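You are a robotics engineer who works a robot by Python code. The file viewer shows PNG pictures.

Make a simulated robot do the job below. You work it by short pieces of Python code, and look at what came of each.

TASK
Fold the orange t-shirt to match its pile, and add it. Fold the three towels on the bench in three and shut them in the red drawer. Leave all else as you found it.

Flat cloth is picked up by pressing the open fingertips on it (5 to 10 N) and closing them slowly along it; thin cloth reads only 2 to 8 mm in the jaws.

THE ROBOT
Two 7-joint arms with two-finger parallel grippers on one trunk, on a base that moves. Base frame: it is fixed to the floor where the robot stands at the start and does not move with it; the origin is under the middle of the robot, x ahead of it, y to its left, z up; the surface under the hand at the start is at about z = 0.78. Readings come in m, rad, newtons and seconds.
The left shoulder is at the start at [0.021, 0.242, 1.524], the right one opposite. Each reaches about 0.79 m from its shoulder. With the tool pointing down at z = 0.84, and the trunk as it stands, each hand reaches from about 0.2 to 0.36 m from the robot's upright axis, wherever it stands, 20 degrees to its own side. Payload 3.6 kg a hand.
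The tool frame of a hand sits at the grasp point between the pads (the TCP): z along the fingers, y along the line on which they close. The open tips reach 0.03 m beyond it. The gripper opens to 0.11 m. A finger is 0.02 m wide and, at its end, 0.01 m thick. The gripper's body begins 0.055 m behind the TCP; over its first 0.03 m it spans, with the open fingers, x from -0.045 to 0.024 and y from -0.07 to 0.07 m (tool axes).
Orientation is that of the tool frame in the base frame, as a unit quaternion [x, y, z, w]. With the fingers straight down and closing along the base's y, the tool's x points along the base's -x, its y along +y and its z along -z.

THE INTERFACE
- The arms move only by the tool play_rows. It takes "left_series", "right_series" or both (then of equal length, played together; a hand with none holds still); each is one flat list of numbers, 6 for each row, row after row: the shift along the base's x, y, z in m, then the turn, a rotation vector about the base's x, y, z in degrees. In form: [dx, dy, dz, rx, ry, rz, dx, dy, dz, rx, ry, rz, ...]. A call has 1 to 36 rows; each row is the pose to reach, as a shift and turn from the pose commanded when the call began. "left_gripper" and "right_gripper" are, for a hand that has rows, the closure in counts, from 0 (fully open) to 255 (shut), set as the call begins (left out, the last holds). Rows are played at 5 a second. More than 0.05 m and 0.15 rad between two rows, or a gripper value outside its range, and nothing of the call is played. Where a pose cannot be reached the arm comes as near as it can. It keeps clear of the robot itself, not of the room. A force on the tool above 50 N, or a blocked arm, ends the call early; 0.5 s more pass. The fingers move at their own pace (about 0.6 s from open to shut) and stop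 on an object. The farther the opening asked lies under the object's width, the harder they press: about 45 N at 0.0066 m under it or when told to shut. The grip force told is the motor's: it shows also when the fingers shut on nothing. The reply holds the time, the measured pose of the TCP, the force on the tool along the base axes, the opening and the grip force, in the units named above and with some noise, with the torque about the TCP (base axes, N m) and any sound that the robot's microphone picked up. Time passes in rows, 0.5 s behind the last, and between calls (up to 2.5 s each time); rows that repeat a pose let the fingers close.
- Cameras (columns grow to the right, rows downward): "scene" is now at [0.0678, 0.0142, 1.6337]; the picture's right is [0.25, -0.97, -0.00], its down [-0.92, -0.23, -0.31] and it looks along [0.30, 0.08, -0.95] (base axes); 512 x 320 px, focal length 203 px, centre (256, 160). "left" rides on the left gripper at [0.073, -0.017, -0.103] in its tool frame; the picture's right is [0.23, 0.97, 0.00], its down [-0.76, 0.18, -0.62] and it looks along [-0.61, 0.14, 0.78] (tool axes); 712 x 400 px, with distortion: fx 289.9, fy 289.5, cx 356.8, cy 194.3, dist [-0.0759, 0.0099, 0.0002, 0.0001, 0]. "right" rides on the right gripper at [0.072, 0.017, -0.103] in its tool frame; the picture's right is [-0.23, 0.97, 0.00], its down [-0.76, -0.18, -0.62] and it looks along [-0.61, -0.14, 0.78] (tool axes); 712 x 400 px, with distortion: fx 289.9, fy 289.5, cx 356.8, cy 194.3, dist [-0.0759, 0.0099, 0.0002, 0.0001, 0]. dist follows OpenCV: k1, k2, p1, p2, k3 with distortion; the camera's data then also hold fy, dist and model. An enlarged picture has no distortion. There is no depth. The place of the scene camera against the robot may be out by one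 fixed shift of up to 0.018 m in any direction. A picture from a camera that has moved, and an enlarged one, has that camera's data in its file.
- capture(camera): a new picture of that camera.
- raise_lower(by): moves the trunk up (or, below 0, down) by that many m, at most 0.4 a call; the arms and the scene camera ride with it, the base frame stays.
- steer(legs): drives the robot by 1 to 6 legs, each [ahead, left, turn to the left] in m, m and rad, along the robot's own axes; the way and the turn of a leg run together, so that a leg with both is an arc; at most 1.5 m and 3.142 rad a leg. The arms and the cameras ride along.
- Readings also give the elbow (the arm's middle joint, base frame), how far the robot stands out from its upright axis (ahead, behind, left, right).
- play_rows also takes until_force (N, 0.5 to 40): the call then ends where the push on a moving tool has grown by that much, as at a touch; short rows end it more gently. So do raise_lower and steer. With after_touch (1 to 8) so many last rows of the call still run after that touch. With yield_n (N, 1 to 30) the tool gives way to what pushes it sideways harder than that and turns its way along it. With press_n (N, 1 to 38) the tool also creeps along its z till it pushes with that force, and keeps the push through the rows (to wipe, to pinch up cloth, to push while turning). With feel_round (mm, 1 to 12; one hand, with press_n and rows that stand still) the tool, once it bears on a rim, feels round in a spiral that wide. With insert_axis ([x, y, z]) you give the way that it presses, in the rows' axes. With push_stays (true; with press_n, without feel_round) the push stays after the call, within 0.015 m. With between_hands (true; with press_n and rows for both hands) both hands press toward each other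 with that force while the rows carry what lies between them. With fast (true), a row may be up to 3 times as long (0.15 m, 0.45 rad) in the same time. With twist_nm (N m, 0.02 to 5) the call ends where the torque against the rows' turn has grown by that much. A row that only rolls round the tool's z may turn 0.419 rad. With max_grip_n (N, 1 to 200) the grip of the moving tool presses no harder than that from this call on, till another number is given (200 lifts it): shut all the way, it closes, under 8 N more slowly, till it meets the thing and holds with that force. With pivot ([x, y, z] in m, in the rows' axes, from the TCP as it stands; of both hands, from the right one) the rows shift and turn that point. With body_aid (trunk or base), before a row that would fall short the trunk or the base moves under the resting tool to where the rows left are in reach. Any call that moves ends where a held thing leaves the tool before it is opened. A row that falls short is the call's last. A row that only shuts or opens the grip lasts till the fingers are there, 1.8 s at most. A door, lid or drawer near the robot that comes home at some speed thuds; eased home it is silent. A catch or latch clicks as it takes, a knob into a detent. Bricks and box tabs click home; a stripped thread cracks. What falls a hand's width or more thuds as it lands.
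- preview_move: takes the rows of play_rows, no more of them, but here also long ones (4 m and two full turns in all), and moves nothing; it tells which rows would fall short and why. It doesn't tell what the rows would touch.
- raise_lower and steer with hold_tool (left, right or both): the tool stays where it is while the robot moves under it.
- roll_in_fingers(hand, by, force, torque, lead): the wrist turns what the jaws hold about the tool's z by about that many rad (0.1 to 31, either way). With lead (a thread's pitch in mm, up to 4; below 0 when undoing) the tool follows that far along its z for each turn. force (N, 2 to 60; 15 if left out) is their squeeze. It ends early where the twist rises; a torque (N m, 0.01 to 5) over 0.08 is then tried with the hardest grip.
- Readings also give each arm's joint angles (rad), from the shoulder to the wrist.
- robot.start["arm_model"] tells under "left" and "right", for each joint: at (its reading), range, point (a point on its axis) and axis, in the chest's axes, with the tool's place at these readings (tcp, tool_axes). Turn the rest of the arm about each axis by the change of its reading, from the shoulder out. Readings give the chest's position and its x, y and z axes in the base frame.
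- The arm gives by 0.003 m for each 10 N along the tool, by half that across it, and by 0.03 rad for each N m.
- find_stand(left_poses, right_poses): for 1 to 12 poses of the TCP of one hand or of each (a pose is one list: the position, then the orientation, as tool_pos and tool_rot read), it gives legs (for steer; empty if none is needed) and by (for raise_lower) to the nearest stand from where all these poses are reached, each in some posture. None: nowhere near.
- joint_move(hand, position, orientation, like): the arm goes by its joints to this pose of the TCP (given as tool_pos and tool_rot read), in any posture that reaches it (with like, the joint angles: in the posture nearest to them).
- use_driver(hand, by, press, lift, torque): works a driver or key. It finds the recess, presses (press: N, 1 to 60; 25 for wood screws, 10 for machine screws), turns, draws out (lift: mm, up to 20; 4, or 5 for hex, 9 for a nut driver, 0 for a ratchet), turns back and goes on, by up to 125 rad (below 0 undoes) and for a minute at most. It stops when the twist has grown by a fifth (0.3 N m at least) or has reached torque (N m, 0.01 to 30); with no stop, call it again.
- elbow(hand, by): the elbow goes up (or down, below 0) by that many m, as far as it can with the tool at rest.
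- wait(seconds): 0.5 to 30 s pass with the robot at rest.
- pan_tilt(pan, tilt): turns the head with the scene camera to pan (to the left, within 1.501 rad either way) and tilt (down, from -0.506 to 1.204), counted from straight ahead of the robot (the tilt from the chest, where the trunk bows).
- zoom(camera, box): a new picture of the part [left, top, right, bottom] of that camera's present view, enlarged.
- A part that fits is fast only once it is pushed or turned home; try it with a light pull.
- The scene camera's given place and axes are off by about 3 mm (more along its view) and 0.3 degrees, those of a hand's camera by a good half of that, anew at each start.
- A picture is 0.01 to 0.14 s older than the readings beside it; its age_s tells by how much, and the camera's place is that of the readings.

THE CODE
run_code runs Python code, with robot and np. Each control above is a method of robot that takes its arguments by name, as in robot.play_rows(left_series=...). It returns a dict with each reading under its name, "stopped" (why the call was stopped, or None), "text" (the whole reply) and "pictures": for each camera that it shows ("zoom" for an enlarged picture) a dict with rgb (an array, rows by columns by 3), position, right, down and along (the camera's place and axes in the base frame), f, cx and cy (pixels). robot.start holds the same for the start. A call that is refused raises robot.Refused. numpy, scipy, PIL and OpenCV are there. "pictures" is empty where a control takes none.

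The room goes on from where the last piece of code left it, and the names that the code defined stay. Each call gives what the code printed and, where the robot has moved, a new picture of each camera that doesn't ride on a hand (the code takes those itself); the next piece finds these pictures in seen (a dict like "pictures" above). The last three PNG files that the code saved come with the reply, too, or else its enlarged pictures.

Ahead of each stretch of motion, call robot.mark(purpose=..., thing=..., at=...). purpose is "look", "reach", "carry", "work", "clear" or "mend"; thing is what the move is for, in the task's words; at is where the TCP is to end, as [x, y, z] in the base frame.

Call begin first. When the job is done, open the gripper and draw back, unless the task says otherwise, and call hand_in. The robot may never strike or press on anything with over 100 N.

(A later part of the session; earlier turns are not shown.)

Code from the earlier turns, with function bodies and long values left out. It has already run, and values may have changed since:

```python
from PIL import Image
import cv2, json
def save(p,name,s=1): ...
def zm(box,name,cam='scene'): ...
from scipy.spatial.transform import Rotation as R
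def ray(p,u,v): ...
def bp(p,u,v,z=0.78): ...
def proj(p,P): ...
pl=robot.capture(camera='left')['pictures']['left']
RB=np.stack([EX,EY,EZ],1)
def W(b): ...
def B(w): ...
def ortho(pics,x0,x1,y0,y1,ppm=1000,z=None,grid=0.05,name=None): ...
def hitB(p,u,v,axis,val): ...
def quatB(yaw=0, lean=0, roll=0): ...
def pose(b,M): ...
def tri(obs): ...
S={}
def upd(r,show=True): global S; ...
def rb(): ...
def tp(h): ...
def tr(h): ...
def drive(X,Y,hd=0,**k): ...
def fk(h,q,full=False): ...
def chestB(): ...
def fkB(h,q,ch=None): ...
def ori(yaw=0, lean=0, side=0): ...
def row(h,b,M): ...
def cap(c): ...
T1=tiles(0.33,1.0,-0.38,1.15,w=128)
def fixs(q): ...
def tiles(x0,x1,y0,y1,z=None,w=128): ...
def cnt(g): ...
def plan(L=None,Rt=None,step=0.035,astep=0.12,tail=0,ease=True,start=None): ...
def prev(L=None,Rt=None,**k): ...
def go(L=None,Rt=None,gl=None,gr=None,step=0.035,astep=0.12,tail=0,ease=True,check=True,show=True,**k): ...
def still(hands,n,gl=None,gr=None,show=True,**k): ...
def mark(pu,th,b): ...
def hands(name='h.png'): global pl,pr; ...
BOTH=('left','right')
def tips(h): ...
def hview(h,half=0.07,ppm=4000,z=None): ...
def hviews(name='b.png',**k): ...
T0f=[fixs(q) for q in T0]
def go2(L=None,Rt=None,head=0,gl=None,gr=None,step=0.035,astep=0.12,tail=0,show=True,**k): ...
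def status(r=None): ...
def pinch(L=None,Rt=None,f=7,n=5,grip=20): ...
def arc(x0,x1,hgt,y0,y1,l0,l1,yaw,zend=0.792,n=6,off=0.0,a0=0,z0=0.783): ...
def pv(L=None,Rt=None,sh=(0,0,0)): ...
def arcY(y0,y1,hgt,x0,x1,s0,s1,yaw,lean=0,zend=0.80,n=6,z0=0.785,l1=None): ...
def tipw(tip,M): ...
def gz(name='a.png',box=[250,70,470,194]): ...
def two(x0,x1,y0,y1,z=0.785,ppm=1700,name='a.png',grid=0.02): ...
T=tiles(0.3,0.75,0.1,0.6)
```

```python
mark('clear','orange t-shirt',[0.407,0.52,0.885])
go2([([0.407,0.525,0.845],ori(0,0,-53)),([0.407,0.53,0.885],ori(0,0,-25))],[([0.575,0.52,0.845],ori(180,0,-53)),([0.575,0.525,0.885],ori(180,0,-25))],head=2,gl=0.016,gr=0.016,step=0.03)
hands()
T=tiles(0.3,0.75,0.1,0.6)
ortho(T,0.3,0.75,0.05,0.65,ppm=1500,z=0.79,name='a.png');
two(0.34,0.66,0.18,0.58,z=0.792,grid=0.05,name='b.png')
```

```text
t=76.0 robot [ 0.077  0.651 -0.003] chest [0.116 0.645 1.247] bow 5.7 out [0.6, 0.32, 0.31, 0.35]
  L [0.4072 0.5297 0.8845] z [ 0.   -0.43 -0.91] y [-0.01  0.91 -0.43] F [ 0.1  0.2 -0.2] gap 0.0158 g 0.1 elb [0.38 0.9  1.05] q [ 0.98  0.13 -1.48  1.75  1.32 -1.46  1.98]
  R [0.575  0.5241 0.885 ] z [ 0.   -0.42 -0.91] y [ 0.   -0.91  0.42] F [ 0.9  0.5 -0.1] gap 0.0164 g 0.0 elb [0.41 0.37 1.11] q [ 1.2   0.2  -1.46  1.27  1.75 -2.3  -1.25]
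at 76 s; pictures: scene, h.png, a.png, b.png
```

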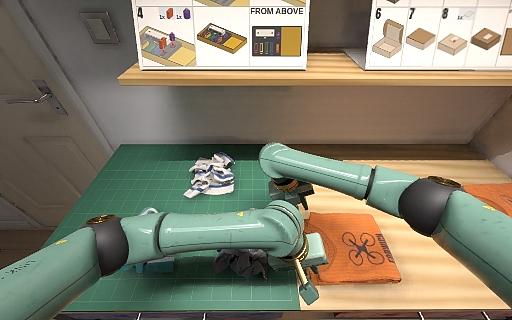

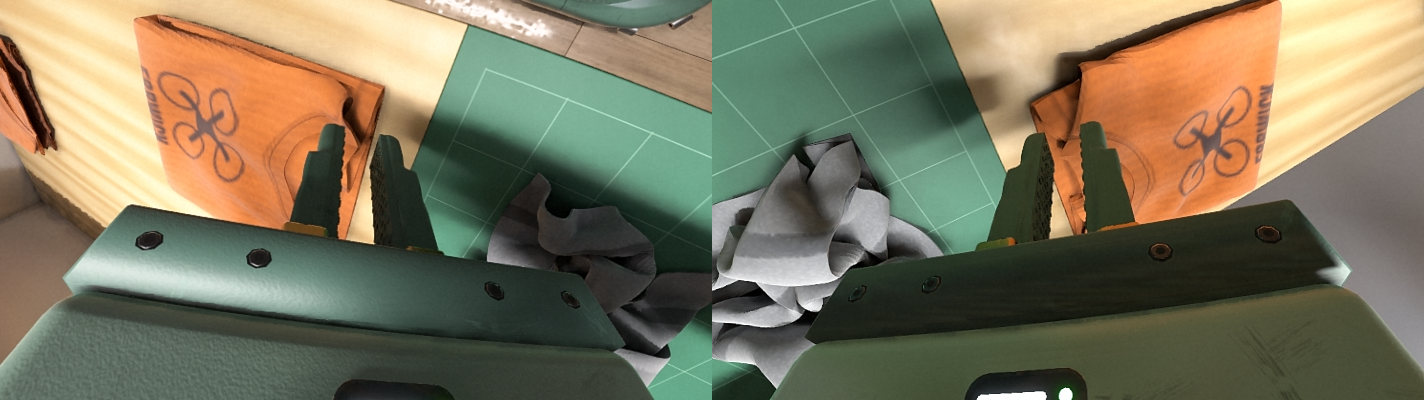

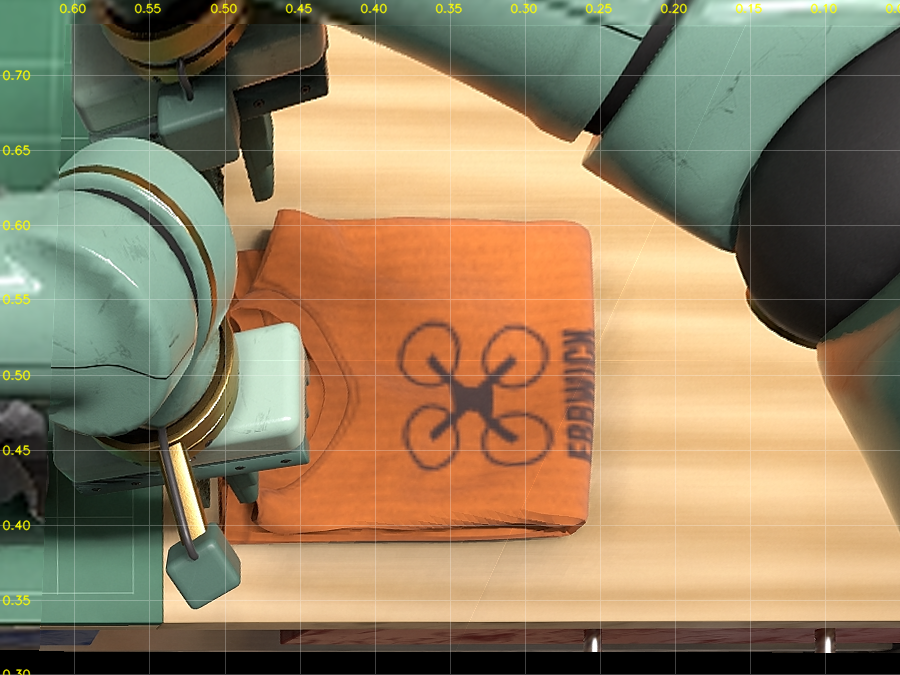

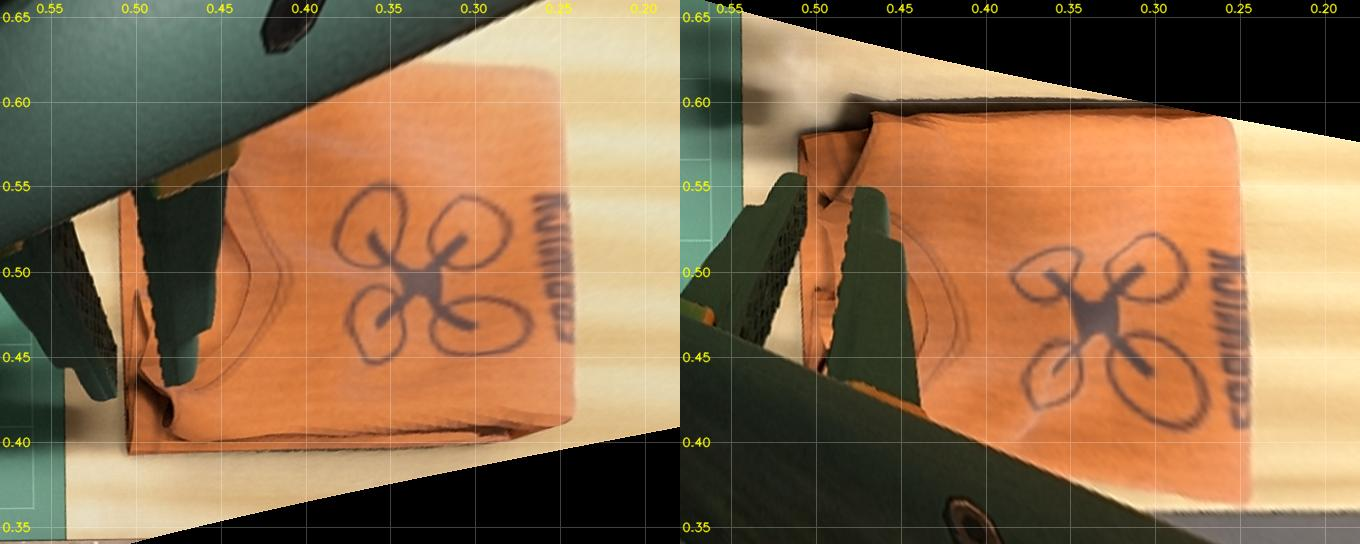

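```python
s=fixs(cap('scene'));s0=T0f[0];s1=fixs(T1[0])
for q in (s0,s1,s):
    u=int(proj(q,W([0.76,0.62,1.18]))[0]);v=int(proj(q,W([0.76,0.62,1.18]))[1])
    print(B(q['position']),u,v,[(vv,int(q['rgb'][vv,u-2:u+3].mean())) for vv in range(v-8,v+14)])
ims=[]
for q in (s0,s1,s):
    im=cv2.resize(q['rgb'],None,fx=2,fy=2,interpolation=cv2.INTER_CUBIC)
    for X,Z,c in((0.75,1.19,(255,0,0)),(0.75,1.165,(0,0,255))):
        a=proj(q,W(np.array([[X,y,Z] for y in np.arange(-0.37,1.0,0.1)])))*2
        for e in a: cv2.circle(im,(int(e[0]),int(e[1])),2,c,-1)
    ims.append(im[60:380])
Image.fromarray(np.vstack(ims)).save('a.png')
```

```text
[0.17591471 0.30338995 1.6731    ] 171 150 [(142, 254), (143, 251), (144, 234), (145, 191), (146, 212), (147, 228), (148, 236), (149, 235), (150, 233), (151, 227), (152, 233), (153, 161), (154, 153), (155, 163), (156, 151), (157, 112), (158, 119), (159, 122), (160, 120), (161, 118), (162, 118), (163, 118)]
[0.18321239 0.3046782  1.5762    ] 162 129 [(121, 252), (122, 229), (123, 180), (124, 204), (125, 221), (126, 230), (127, 226), (128, 222), (129, 216), (130, 226), (131, 147), (132, 141), (133, 149), (134, 149), (135, 135), (136, 94), (137, 110), (138, 109), (139, 108), (140, 108), (141, 107), (142, 109)]
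[0.2217843  0.64998742 1.3954    ] 267 81 [(73, 195), (74, 208), (75, 195), (76, 190), (77, 184), (78, 186), (79, 102), (80, 119), (81, 124), (82, 121), (83, 122), (84, 123), (85, 104), (86, 68), (87, 78), (88, 81), (89, 82), (90, 81), (91, 85), (92, 87), (93, 88), (94, 90)]
at 76 s; pictures: a.png
```

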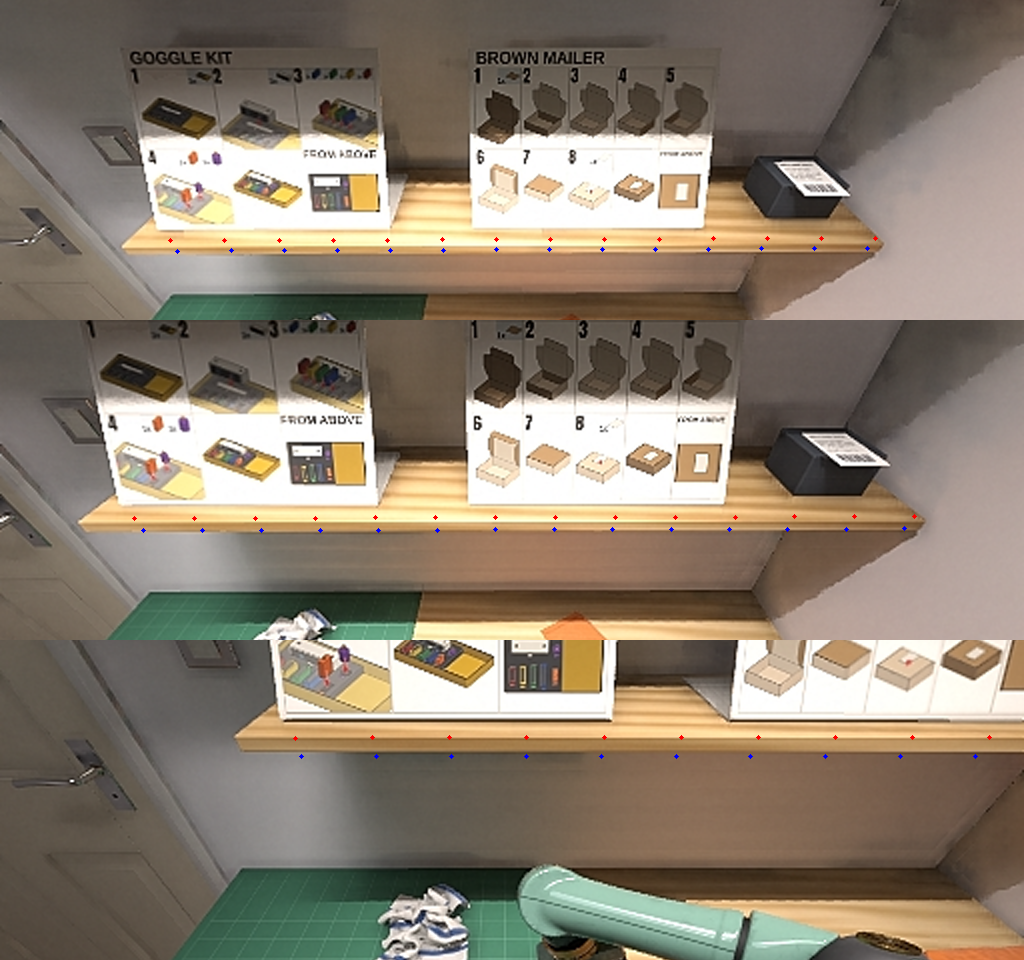

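```python
def edge(obs):
    A=np.zeros((2,2));b=np.zeros(2)
    for q,(u,v) in obs:
        d=B(ray(q,u,v))[[0,2]];d/=np.linalg.norm(d);Pm=np.eye(2)-np.outer(d,d);A+=Pm;b+=Pm@B(q['position'])[[0,2]]
    return np.linalg.solve(A,b)
print('top',edge([(s0,(171,153)),(s1,(162,131)),(s,(267,79))]),'bottom',edge([(s0,(171,157)),(s1,(162,135.8)),(s,(267,85.7))]))
# model of the trunk: chest offset and bow against chest height
zz=np.array([1.523,1.427,1.307,1.247,1.158]);xo=np.array([0.004,0.009,0.025,0.039,0.067]);bw=np.array([0.2,1.0,3.5,5.7,10.1])
pxo=np.polyfit(zz,xo,3);pbw=np.polyfit(zz,bw,3)
def chest_at(X,Y,hd,z):
    Rz=R.from_euler('z',hd,degrees=True)
    return np.array([X,Y,z])+Rz.apply([np.polyval(pxo,z),0,0]),(Rz*R.from_euler('y',np.polyval(pbw,z),degrees=True)).as_matrix()
def pvs(L=None,Rt=None,stand=None):
    # preview as if the robot stood at stand=(X,Y,heading,chest z)
    c0,C0=chestB();c1,C1=chest_at(*stand);A=C0@C1.T;AW=R.from_matrix(RB@A@RB.T)
    f=lambda w:None if w is None else [(c0+A@(np.array(b)-c1),AW*M) for b,M in w]
    return pv(f(L),f(Rt))
def collar_end(x,yaw,ll,sd):
    return [tipw([x,-0.30,1.04],ori(yaw,ll,sd)),tipw([x,-0.28,0.99],ori(yaw,ll,sd)),tipw([x,-0.19,0.90],ori(yaw,ll*.7,sd*.5)),tipw([x,-0.135,0.835],ori(yaw,ll*.5,0))]
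for st in [(0.077,0.03,0,1.247),(0.077,0.06,-10,1.247),(0.07,0.08,-20,1.247),(0.077,0.05,0,1.18),(0.07,0.08,-15,1.18)]:
  for lf,ln,sd in ((25,25,-25),(30,35,-30),(35,40,-20)):
    print(st,lf,ln,sd,[l[:95] for l in pvs(collar_end(0.535,0,ln,sd),collar_end(0.70,180,lf,sd),st).split('\n')])
```

```text
top [0.72239096 1.20069717] bottom [0.71716371 1.18603373]
(0.077, 0.03, 0, 1.247) 25 25 -25 ['left hand would fall short: row 1, 2, 3 (row 1: joint 2 at its end (1 is at the shoulder); shor']
(0.077, 0.03, 0, 1.247) 30 35 -30 ['left hand would fall short: row 1, 2 (row 1: joint 2 at its end (1 is at the shoulder); short b']
(0.077, 0.03, 0, 1.247) 35 40 -20 ['left hand would fall short: row 1, 2, 3 (row 1: joint 2 at its end (1 is at the shoulder); shor']
(0.077, 0.06, -10, 1.247) 25 25 -25 ['left hand would fall short: row 1, 2 (row 1: joint 2 at its end (1 is at the shoulder); short b', 'right hand would fall short: row 4 (row 4: the arm would meet the other arm; short by 0.015 m a']
(0.077, 0.06, -10, 1.247) 30 35 -30 ['left hand would fall short: row 1, 2, 4 (row 1: the arm would meet the other arm; short by 0.04']
(0.077, 0.06, -10, 1.247) 35 40 -20 ['left hand would fall short: row 1, 2 (row 1: joint 2 at its end (1 is at the shoulder); short b']
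(0.07, 0.08, -20, 1.247) 25 25 -25 ['left hand would fall short: row 1, 2 (row 1: the arm would meet the other arm; short by 0.042 m', 'right hand would fall short: row 2, 3, 4 (row 2: the arm would meet the other arm; short by 0.0']
(0.07, 0.08, -20, 1.247) 30 35 -30 ['right hand would fall short: row 3, 4 (row 3: the arm would meet the other arm; short by 0.026 ']
(0.07, 0.08, -20, 1.247) 35 40 -20 ['right hand would fall short: row 4 (row 4: the arm would meet the other arm; short by 0.067 m a']
(0.077, 0.05, 0, 1.18) 25 25 -25 ['left hand would fall short: row 1, 2, 3 (row 1: joint 2 at its end (1 is at the shoulder); shor']
(0.077, 0.05, 0, 1.18) 30 35 -30 ['left hand would fall short: row 1, 2, 3 (row 1: joint 2 at its end (1 is at the shoulder); shor']
(0.077, 0.05, 0, 1.18) 35 40 -20 ['left hand would fall short: row 1, 2, 3 (row 1: joint 2 at its end (1 is at the shoulder); shor']
(0.07, 0.08, -15, 1.18) 25 25 -25 ['right hand would fall short: row 4 (row 4: the arm would meet the other arm; short by 0.026 m a']
(0.07, 0.08, -15, 1.18) 30 35 -30 ['left hand would fall short: row 1, 2, 4 (row 1: the arm would meet the other arm; short by 0.09']
(0.07, 0.08, -15, 1.18) 35 40 -20 ['left hand would fall short: row 1, 2 (row 1: the arm would meet the other arm; short by 0.093 m']
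at 76 s; pictures: scene
```

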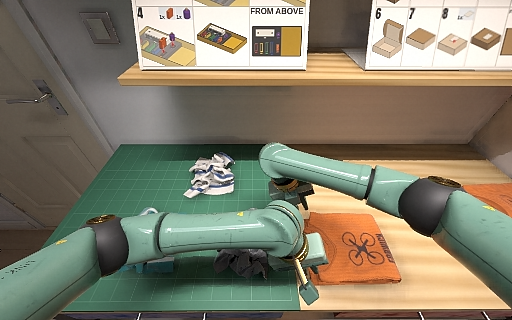

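```python
z=robot.zoom(camera='left',box=[470,0,712,40])['pictures']['zoom'];save(z,'a.png',1.5)
c=rb()
for zz_ in(0.05,0.15,0.25):
    print(zz_,[np.round(hitB(pl,u,v,2,zz_)[:2]-c[:2],3) for u,v in((520,0),(570,15),(620,25),(655,26),(690,22),(711,5))])
z=robot.zoom(camera='scene',box=[0,260,512,320])['pictures']['zoom']
```

```text
0.05 [array([ 0.206, -0.08 ]), array([0.203, 0.045]), array([0.188, 0.157]), array([0.167, 0.225]), array([0.139, 0.282]), array([0.1  , 0.295])]
0.15 [array([ 0.212, -0.081]), array([0.209, 0.03 ]), array([0.195, 0.131]), array([0.177, 0.191]), array([0.151, 0.242]), array([0.117, 0.253])]
0.25 [array([ 0.217, -0.082]), array([0.214, 0.015]), array([0.203, 0.104]), array([0.186, 0.157]), array([0.164, 0.202]), array([0.134, 0.212])]
at 76 s; pictures: a.png
```

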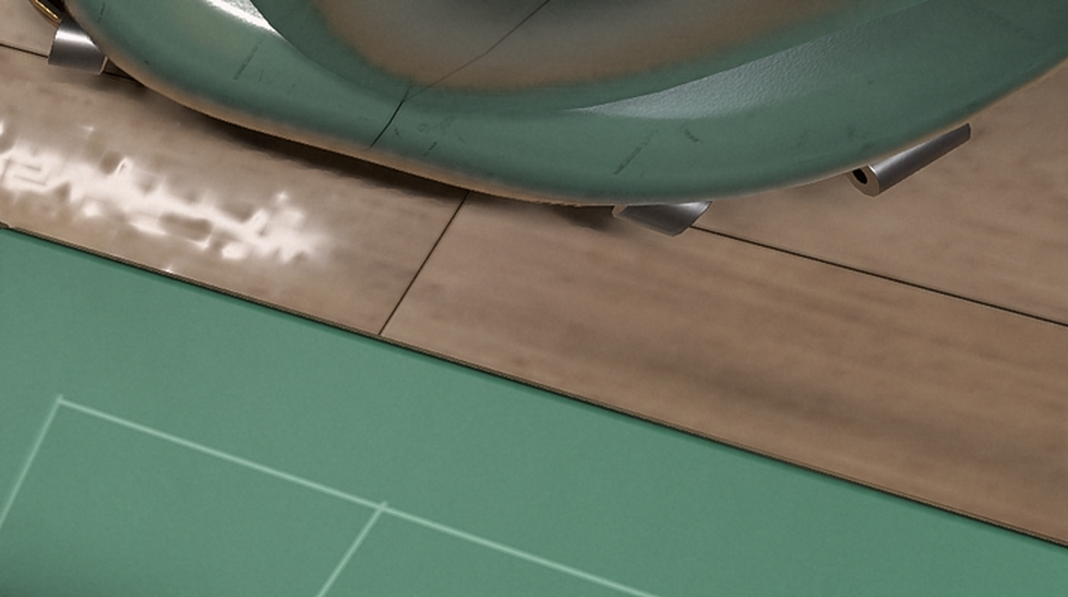

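```python
mark('reach','folded orange t-shirt',[0.412,0.443,0.825])
drive(0.080,0.575,0)
go([([0.412,0.443,0.848],ori(0))],[([0.572,0.443,0.848],ori(180))],gl=0.046,gr=0.046)
hviews(z=0.795)
hands()
```

```text
t=77.4 robot [ 0.082  0.568 -0.002] chest [0.119 0.57  1.248] bow 5.7 out [0.6, 0.32, 0.31, 0.35]
  L [0.4102 0.4546 0.8844] z [ 0.   -0.43 -0.91] y [-0.01  0.91 -0.43] F [-0.  -0.3  0.2] gap 0.0158 g 0.1 elb [0.38 0.82 1.05] q [ 0.98  0.13 -1.48  1.74  1.32 -1.46  1.97]
  R [0.5776 0.4494 0.8846] z [ 0.   -0.42 -0.91] y [ 0.01 -0.91  0.42] F [ 0.8  0.3 -0.2] gap 0.0164 g 0.0 elb [0.42 0.29 1.11] q [ 1.2   0.2  -1.46  1.27  1.75 -2.3  -1.25]
t=79.6 robot [ 0.082  0.569 -0.002] chest [0.119 0.571 1.247] bow 5.7 out [0.59, 0.32, 0.3, 0.42]
  L [0.4123 0.4444 0.8484] z [-0. -0. -1.] y [-0.  1. -0.] F [ 0.6 -0.2  0.6] gap 0.0456 g 0.0 elb [0.39 0.73 1.08] q [ 1.08 -0.17 -1.64  1.36  1.56 -1.8   2.14]
  R [0.5722 0.4434 0.8488] z [-0. -0. -1.] y [ 0. -1.  0.] F [0.4 0.  0.1] gap 0.0465 g 0.2 elb [0.38 0.23 1.07] q [ 1.01  0.4  -1.23  1.41  1.55 -1.84 -1.64]
at 80 s; pictures: scene, b.png, h.png
```

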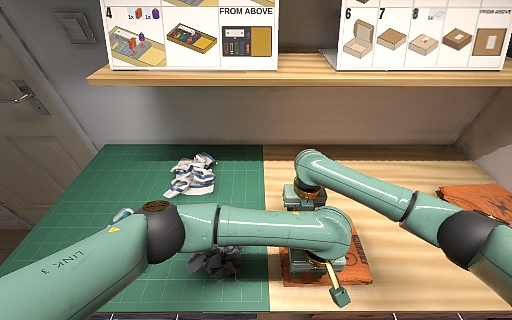

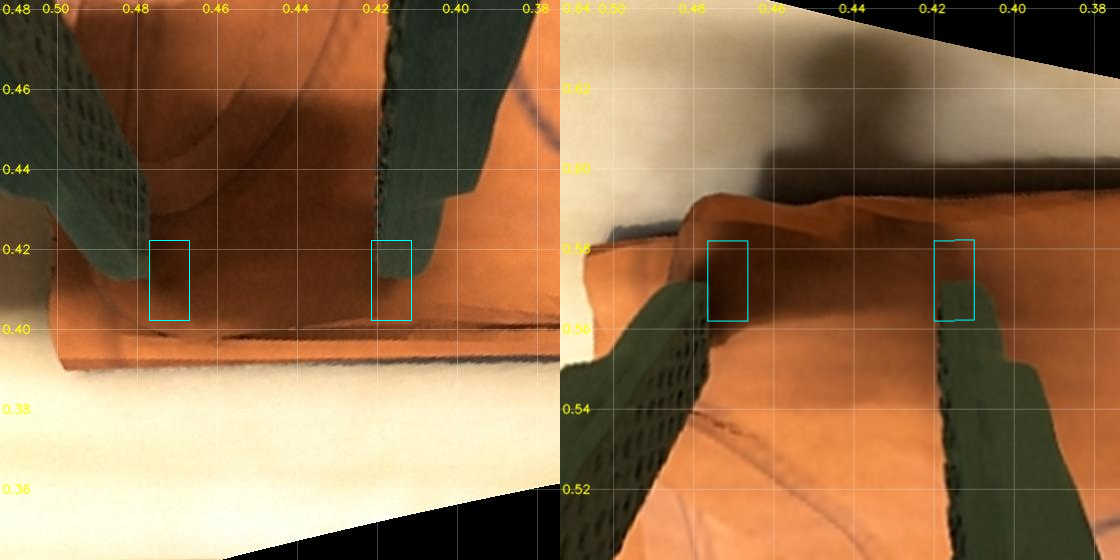

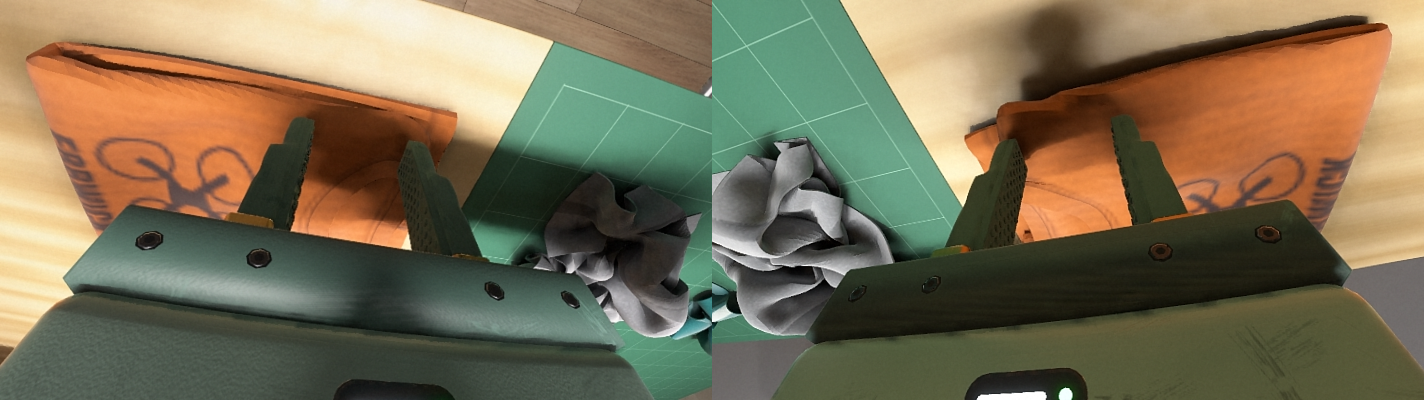

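```python
go([([0.413,0.446,0.824],ori(0))],[([0.572,0.443,0.826],ori(180))],show=False)
still(BOTH,7,press_n=9)
print(B(S['left_torque']),B(S['right_torque']))
still(BOTH,6,gl=0,gr=0,press_n=9,max_grip_n=30)
gz();hands()
```

```text
t=82.1 robot [ 0.082  0.569 -0.002] chest [0.118 0.571 1.247] bow 5.6 out [0.59, 0.32, 0.3, 0.41]
  L [0.4125 0.4458 0.8195] z [ 0. -0. -1.] y [ 0.  1. -0.] F [-0.   0.5  8.1] gap 0.0459 g 0.0 elb [0.38 0.73 1.06] q [ 1.03 -0.18 -1.66  1.29  1.48 -1.73  2.07]
  R [0.5716 0.4431 0.8182] z [-0.  0. -1.] y [-0. -1. -0.] F [ 0.7 -0.8  8.5] gap 0.0465 g 0.0 elb [0.37 0.24 1.06] q [ 0.96  0.38 -1.23  1.34  1.47 -1.75 -1.72]
[-0.0290047  -0.00766337 -0.01      ] [-0.15378607  0.07314262  0.02      ]
t=85.3 robot [ 0.082  0.569 -0.002] chest [0.118 0.571 1.247] bow 5.6 out [0.59, 0.32, 0.3, 0.41]
  L [0.4127 0.4457 0.8191] z [ 0.01 -0.   -1.  ] y [-0.  1. -0.] F [0.2 0.9 8.7] gap 0.0037 g 29.1 elb [0.38 0.73 1.06] q [ 1.03 -0.18 -1.66  1.29  1.48 -1.73  2.07]
  R [0.5718 0.4433 0.8184] z [-0. -0. -1.] y [-0. -1.  0.] F [-1.1 -1.1  8.6] gap 0.0087 g 28.3 elb [0.37 0.24 1.06] q [ 0.96  0.38 -1.23  1.33  1.48 -1.75 -1.72]
at 85 s; pictures: scene, a.png, h.png
```

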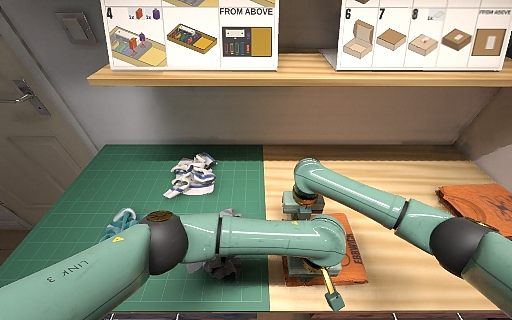

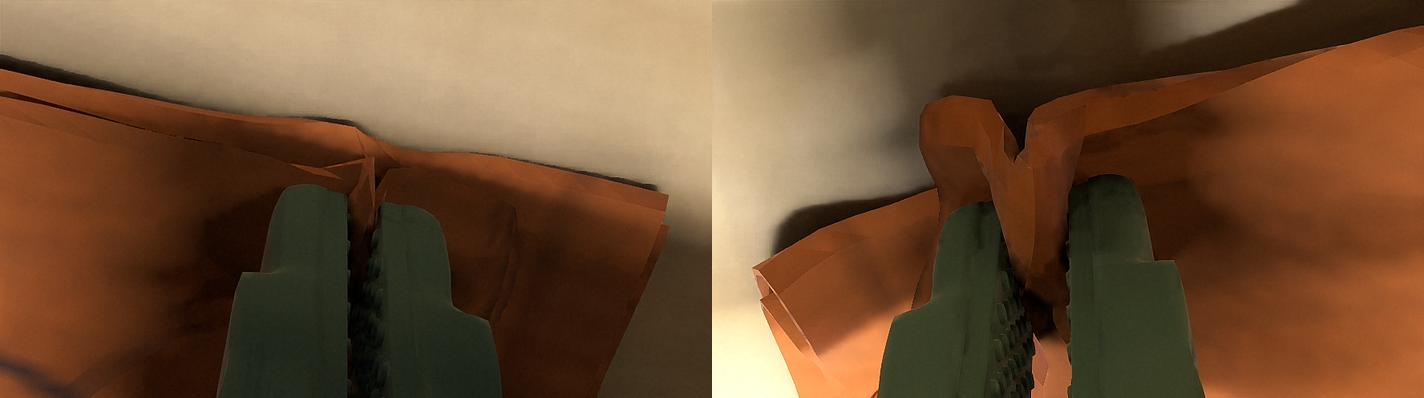

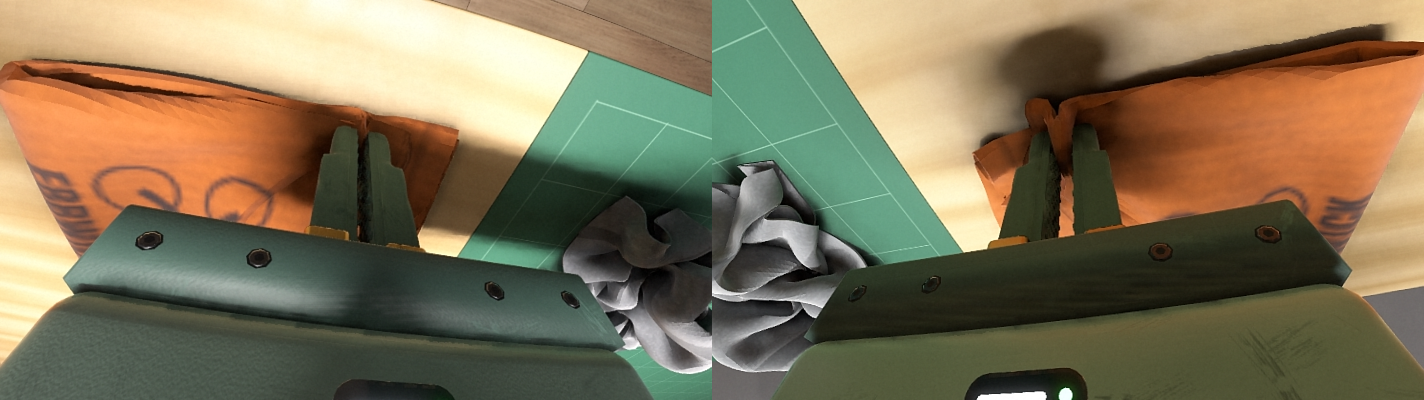

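```python
mark('carry','folded orange t-shirt',[0.413,0.44,0.85])
go([([0.413,0.442,0.848],ori(0))],[([0.572,0.440,0.848],ori(180))],step=0.015)
gz(box=[200,40,520,220]);hands()
```

```text
t=86.6 robot [ 0.082  0.569 -0.002] chest [0.119 0.571 1.247] bow 5.7 out [0.59, 0.32, 0.3, 0.42]
  L [0.4129 0.4423 0.8442] z [-0. -0. -1.] y [ 0.01  1.   -0.  ] F [ 0.8 -0.1 -0.4] gap 0.0037 g 28.3 elb [0.39 0.73 1.07] q [ 1.07 -0.18 -1.64  1.34  1.55 -1.79  2.12]
  R [0.5716 0.4393 0.8444] z [ 0.  0. -1.] y [-0. -1. -0.] F [-0.2 -0.1  0. ] gap 0.0084 g 27.6 elb [0.38 0.23 1.07] q [ 1.    0.42 -1.23  1.42  1.54 -1.82 -1.66]
at 87 s; pictures: scene, a.png, h.png
```

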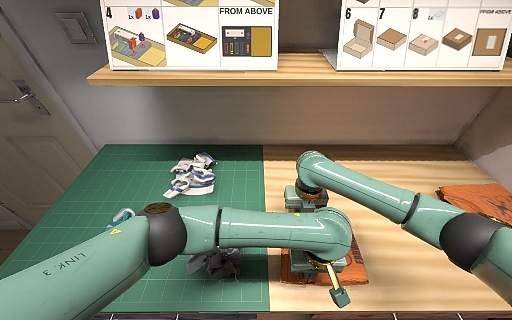

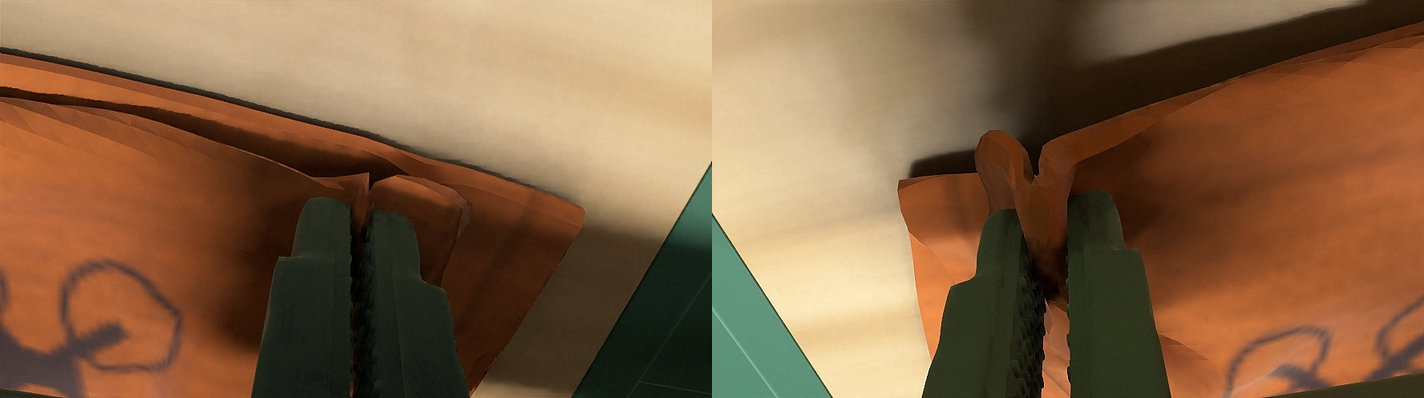

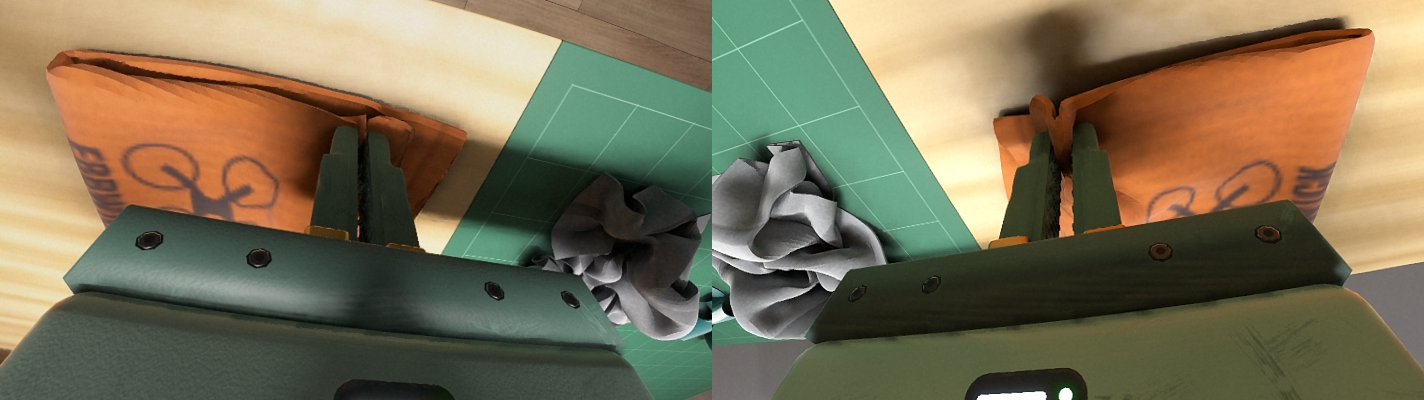

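```python
mark('mend','folded orange t-shirt',[0.413,0.477,0.82])
go([([0.413,0.444,0.828],ori(0))],[([0.572,0.444,0.830],ori(180))],show=False)
go2([tipw([0.413,0.458,0.805],ori(0,0,-3)),tipw([0.413,0.475,0.815],ori(0,0,-7))],[tipw([0.570,0.460,0.807],ori(180,0,-3)),tipw([0.570,0.479,0.817],ori(180,0,-7))],head=2,gl=0.066,gr=0.066,step=0.015)
hviews(z=0.787)
hands()
```

```text
t=94.2 robot [ 0.082  0.569 -0.002] chest [0.119 0.571 1.247] bow 5.7 out [0.59, 0.32, 0.3, 0.37]
  L [0.4132 0.4785 0.8446] z [ 0.   -0.12 -0.99] y [ 0.    0.99 -0.12] F [ 0.2 -0.1 -0.2] gap 0.0663 g 0.1 elb [0.39 0.79 1.06] q [ 1.04  0.02 -1.61  1.58  1.45 -1.69  2.09]
  R [0.5698 0.4824 0.8464] z [-0.   -0.12 -0.99] y [-0.   -0.99  0.12] F [0.8 0.3 0.2] gap 0.0667 g 0.1 elb [0.39 0.28 1.07] q [ 1.05  0.25 -1.31  1.31  1.55 -1.95 -1.51]
at 94 s; pictures: scene, b.png, h.png
```

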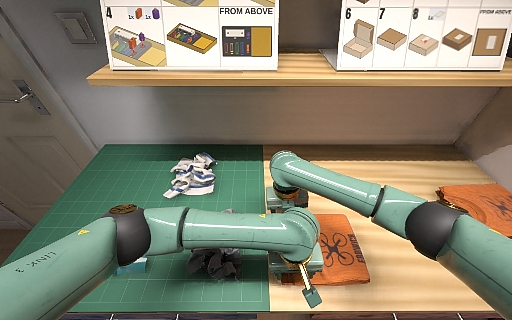

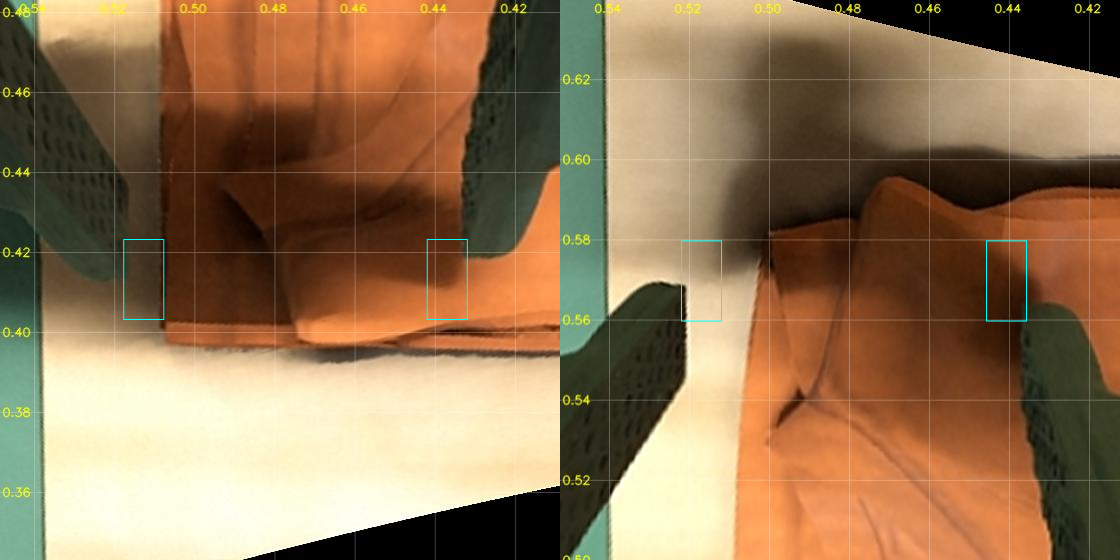

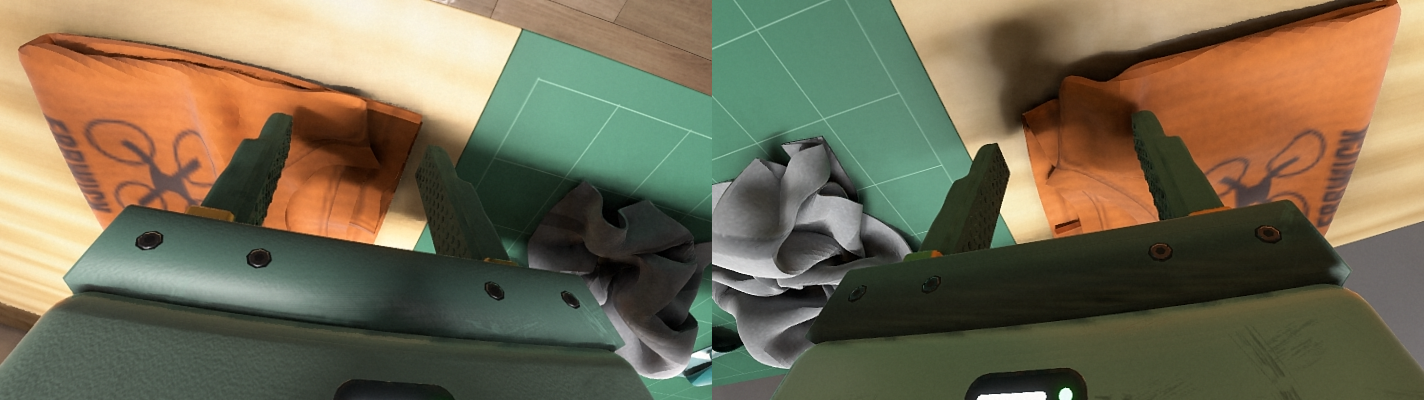

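```python
def tipc(h): return tp(h)+0.03*(RB.T@tr(h).as_matrix())[:,2]
go([tipw([0.415,0.4785,0.793],ori(0,0,-7))],[tipw([0.568,0.4745,0.793],ori(180,0,-7))],show=False)
still(BOTH,6,press_n=8)
print(tipc('left'),tipc('right'),B(S['left_torque']),B(S['right_torque']))
def tilt_rows(h,dang,n,nrot=2,axis=0):
    # rows that turn about the middle of the fingertips (bench X axis)
    c=tipc(h);out=[]
    for i in range(1,n+1):
        v=np.zeros(3);v[axis]=np.radians(dang)*min(1,i/nrot)
        M=R.from_rotvec(W(v))*tr(h);out+=row(h,tipw(c,M)[0],M)
    return [float(x) for x in out]
upd(robot.play_rows(left_series=tilt_rows('left',-5,3),right_series=tilt_rows('right',-5,3),left_gripper=cnt(0.038),right_gripper=cnt(0.038),press_n=8,max_grip_n=30))
print(tipc('left'),tipc('right'),B(S['left_torque']),B(S['right_torque']))
gz(box=[200,40,520,220]);hands()
```

```text
t=96.5 robot [ 0.082  0.569 -0.002] chest [0.118 0.571 1.247] bow 5.6 out [0.58, 0.32, 0.3, 0.36]
  L [0.4151 0.4809 0.8161] z [-0.   -0.12 -0.99] y [-0.    0.99 -0.12] F [0.1 1.4 9.1] gap 0.0663 g 0.1 elb [0.38 0.79 1.05] q [ 1.    0.01 -1.62  1.49  1.39 -1.62  2.01]
  R [0.5681 0.4774 0.8165] z [ 0.   -0.12 -0.99] y [ 0.   -0.99  0.12] F [1.5 0.2 7.8] gap 0.0663 g 0.0 elb [0.39 0.28 1.06] q [ 1.01  0.24 -1.31  1.25  1.46 -1.86 -1.58]
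[0.41500035 0.4772573  0.78632196] [0.56815797 0.47374089 0.78671891] [ 0.23824572 -0.04048427  0.02      ] [ 0.16070633  0.1355488  -0.04      ]
STOPPED: stopped in row 3 (left hand): the held thing left the tool; the commanded pose is now the measured one
  NOTE: stopped in row 3 (left hand): the held thing left the tool; the commanded pose is now the measured one
t=98.3 robot [ 0.082  0.569 -0.002] chest [0.119 0.571 1.247] bow 5.7 out [0.59, 0.32, 0.3, 0.34]
  L [0.4147 0.4836 0.8164] z [ 0.   -0.2  -0.98] y [-0.    0.98 -0.2 ] F [ 0.1 -0.3  2.3] gap 0.0357 g 0.7 elb [0.38 0.81 1.04] q [ 0.97  0.07 -1.6   1.56  1.34 -1.54  1.97]
  R [0.5679 0.481  0.8165] z [ 0.   -0.21 -0.98] y [ 0.   -0.98  0.21] F [0.6 0.1 2.1] gap 0.0366 g 0.1 elb [0.39 0.3  1.06] q [ 1.03  0.18 -1.35  1.19  1.47 -1.94 -1.52]
[0.41473609 0.47756639 0.78700986] [0.56789638 0.47476229 0.78715939] [ 0.0005496  -0.04122739  0.01      ] [-0.0184308   0.10890503 -0.03      ]
at 98 s; pictures: scene, a.png, h.png
```

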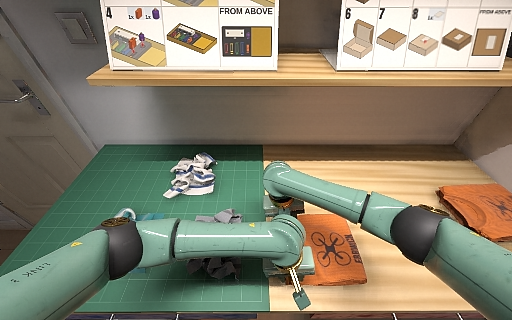

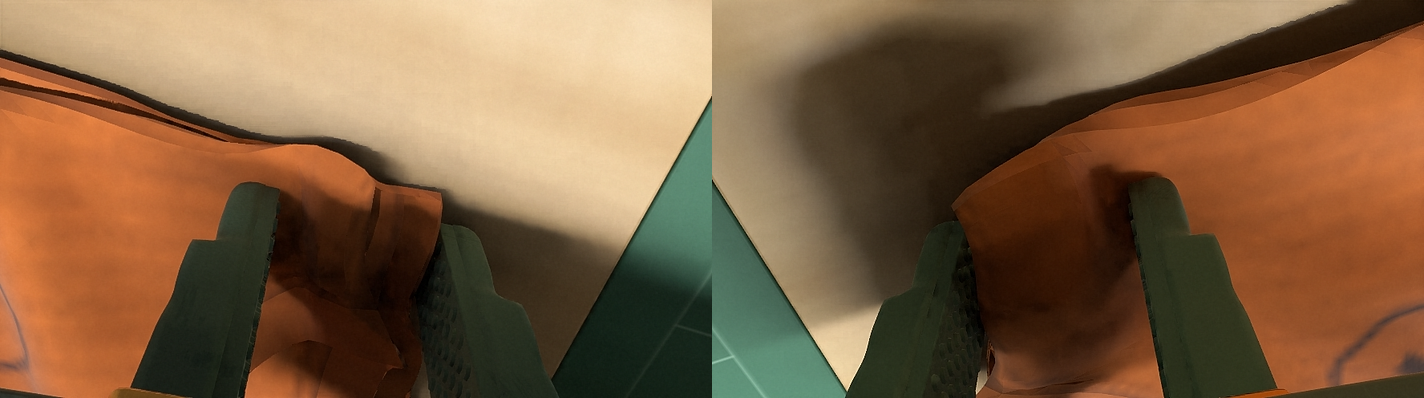

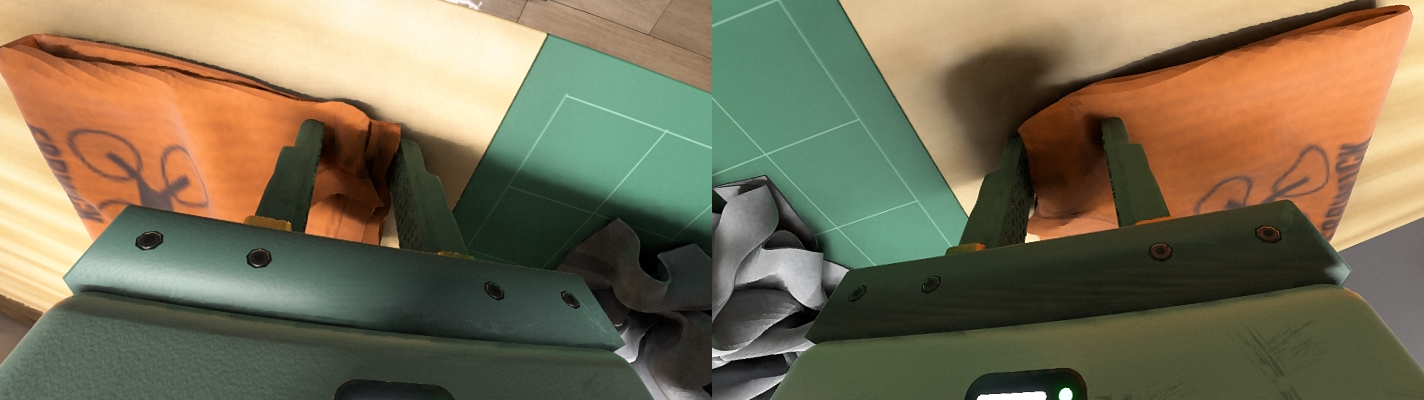

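```python
still(BOTH,3,press_n=8,show=False)
print(tipc('left'),tipc('right'),B(S['left_torque']),B(S['right_torque']))
upd(robot.play_rows(left_series=tilt_rows('left',-6,6),right_series=tilt_rows('right',-6,6),left_gripper=255,right_gripper=255,press_n=8,max_grip_n=35))
gz(box=[200,40,520,220]);hands()
```

```text
[0.41481919 0.47780325 0.78711146] [0.56807819 0.47485144 0.78727196] [ 0.01222269 -0.00711378  0.        ] [-0.03320795  0.12568704 -0.03      ]
t=100.5 robot [ 0.082  0.569 -0.002] chest [0.118 0.571 1.247] bow 5.6 out [0.59, 0.32, 0.31, 0.32]
  L [0.4145 0.4848 0.8173] z [-0.   -0.31 -0.95] y [-0.    0.95 -0.31] F [ 0.5 -2.7 10.8] gap 0.0112 g 33.5 elb [0.37 0.83 1.04] q [ 0.93  0.14 -1.56  1.61  1.27 -1.41  1.89]
  R [0.5683 0.4828 0.8154] z [ 0.   -0.32 -0.95] y [ 0.   -0.95  0.32] F [-1.1 -0.7  8.2] gap 0.0093 g 31.6 elb [0.4  0.32 1.07] q [ 1.05  0.11 -1.39  1.1   1.47 -2.02 -1.47]
at 101 s; pictures: scene, a.png, h.png
```

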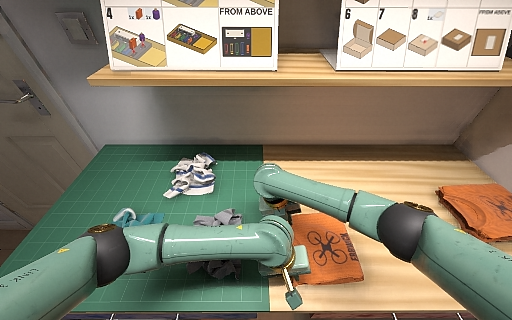

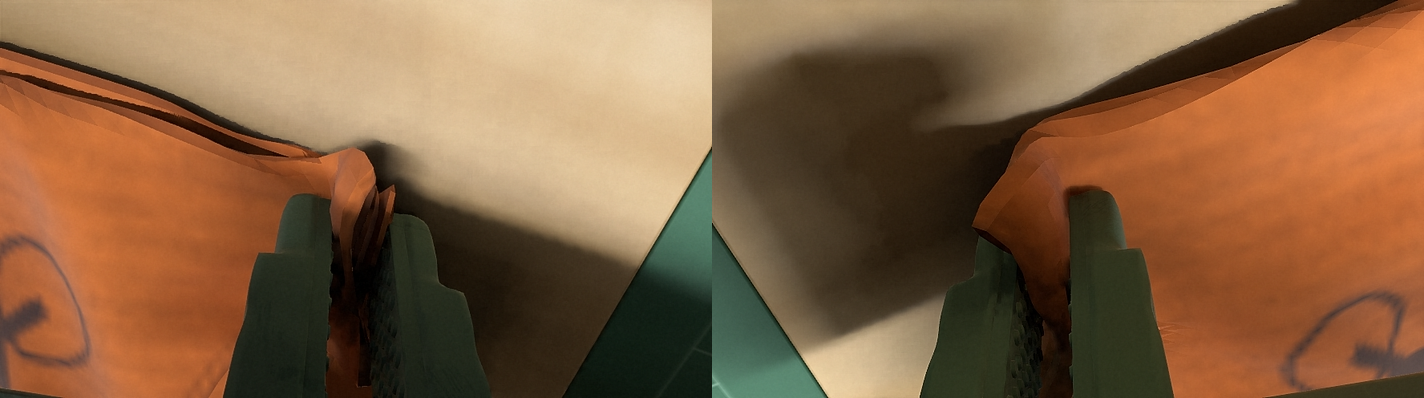

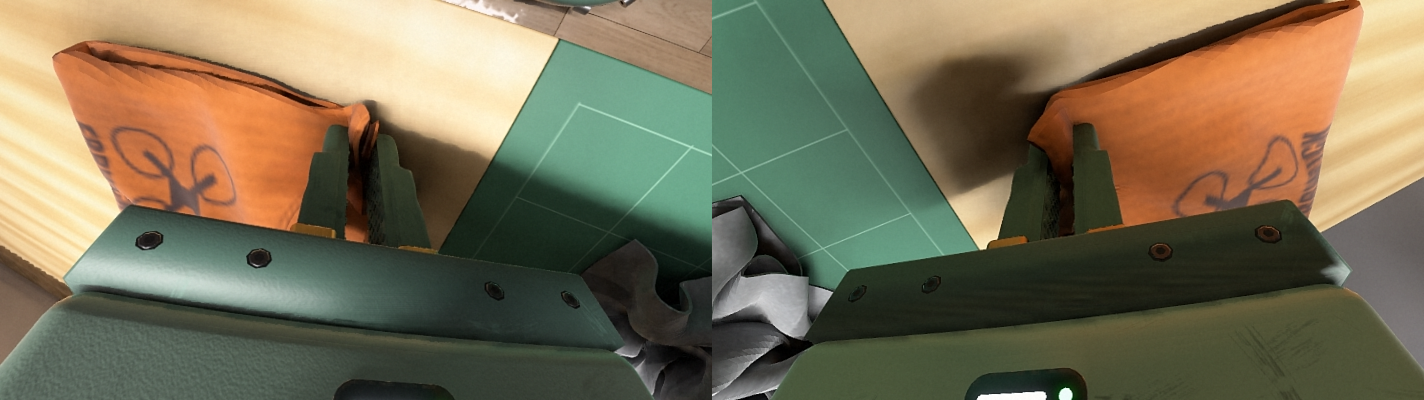

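```python
def ori2(yaw=0,lean=0,side=0,vy=0): return R.from_euler('z',vy,degrees=True)*ori(yaw,lean,side)
c=rb()
for RY in (0.0,0.03,0.06):
  for sd,vy,ln in((-50,30,0),(-45,25,12),(-55,35,0),(-40,20,20)):
    sh=np.array([0.11-c[0],RY-c[1],0])
    def seq(x,yaw):
        w=[tipw([x,-0.305,1.03],ori2(yaw,ln,sd,vy)),tipw([x,-0.28,0.985],ori2(yaw,ln,sd,vy*.8)),tipw([x-0.006,-0.20,0.905],ori2(yaw,ln*.5,sd*.8,vy*.4)),tipw([x-0.012,-0.125,0.83],ori2(yaw,0,-30,0))]
        return [tipw([x-0.11,0.38,0.93],ori2(yaw,0,-30,0))]+[(b-sh,M) for b,M in w]
    print(RY,sd,vy,ln,[l[:110] for l in pv(seq(0.540,0),seq(0.693,180)).split('\n')])
```

```text
0.0 -50 30 0 ['right hand would fall short: row 5 (row 5: the arm is stretched; short by 0.004 m and 0.017 rad; the last pose']
0.0 -45 25 12 ['right hand would fall short: row 5 (row 5: the arm is stretched; short by 0.003 m and 0.0 rad; the last pose i']
0.0 -55 35 0 ['right hand would fall short: row 5 (row 5: the arm is stretched; short by 0.004 m and 0.017 rad; the last pose']
0.0 -40 20 20 ['left hand would fall short: row 2, 3 (row 2: the arm would meet the other arm; short by 0.005 m and 0.017 rad;']
0.03 -50 30 0 ['left hand would fall short: row 2, 3 (row 2: the arm would meet the other arm; short by 0.017 m and 0.052 rad;']
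0.03 -45 25 12 ['left hand would fall short: row 2, 3 (row 2: the arm would meet the other arm; short by 0.026 m and 0.07 rad; ']
0.03 -55 35 0 ['left hand would fall short: row 2, 3 (row 2: the arm would meet the other arm; short by 0.021 m and 0.087 rad;']
0.03 -40 20 20 ['left hand would fall short: row 2, 3 (row 2: joint 2 at its end (1 is at the shoulder); short by 0.031 m and 0']
0.06 -50 30 0 ['left hand would fall short: row 2, 3 (row 2: the arm would meet the other arm; short by 0.032 m and 0.105 rad;']
0.06 -45 25 12 ['left hand would fall short: row 2, 3 (row 2: joint 2 at its end (1 is at the shoulder); short by 0.05 m and 0.']
0.06 -55 35 0 ['left hand would fall short: row 2, 3 (row 2: the arm would meet the other arm; short by 0.036 m and 0.122 rad;']
0.06 -40 20 20 ['left hand would fall short: row 2, 3, 4 (row 2: joint 2 at its end (1 is at the shoulder); short by 0.064 m an']
at 103 s; pictures: scene
```

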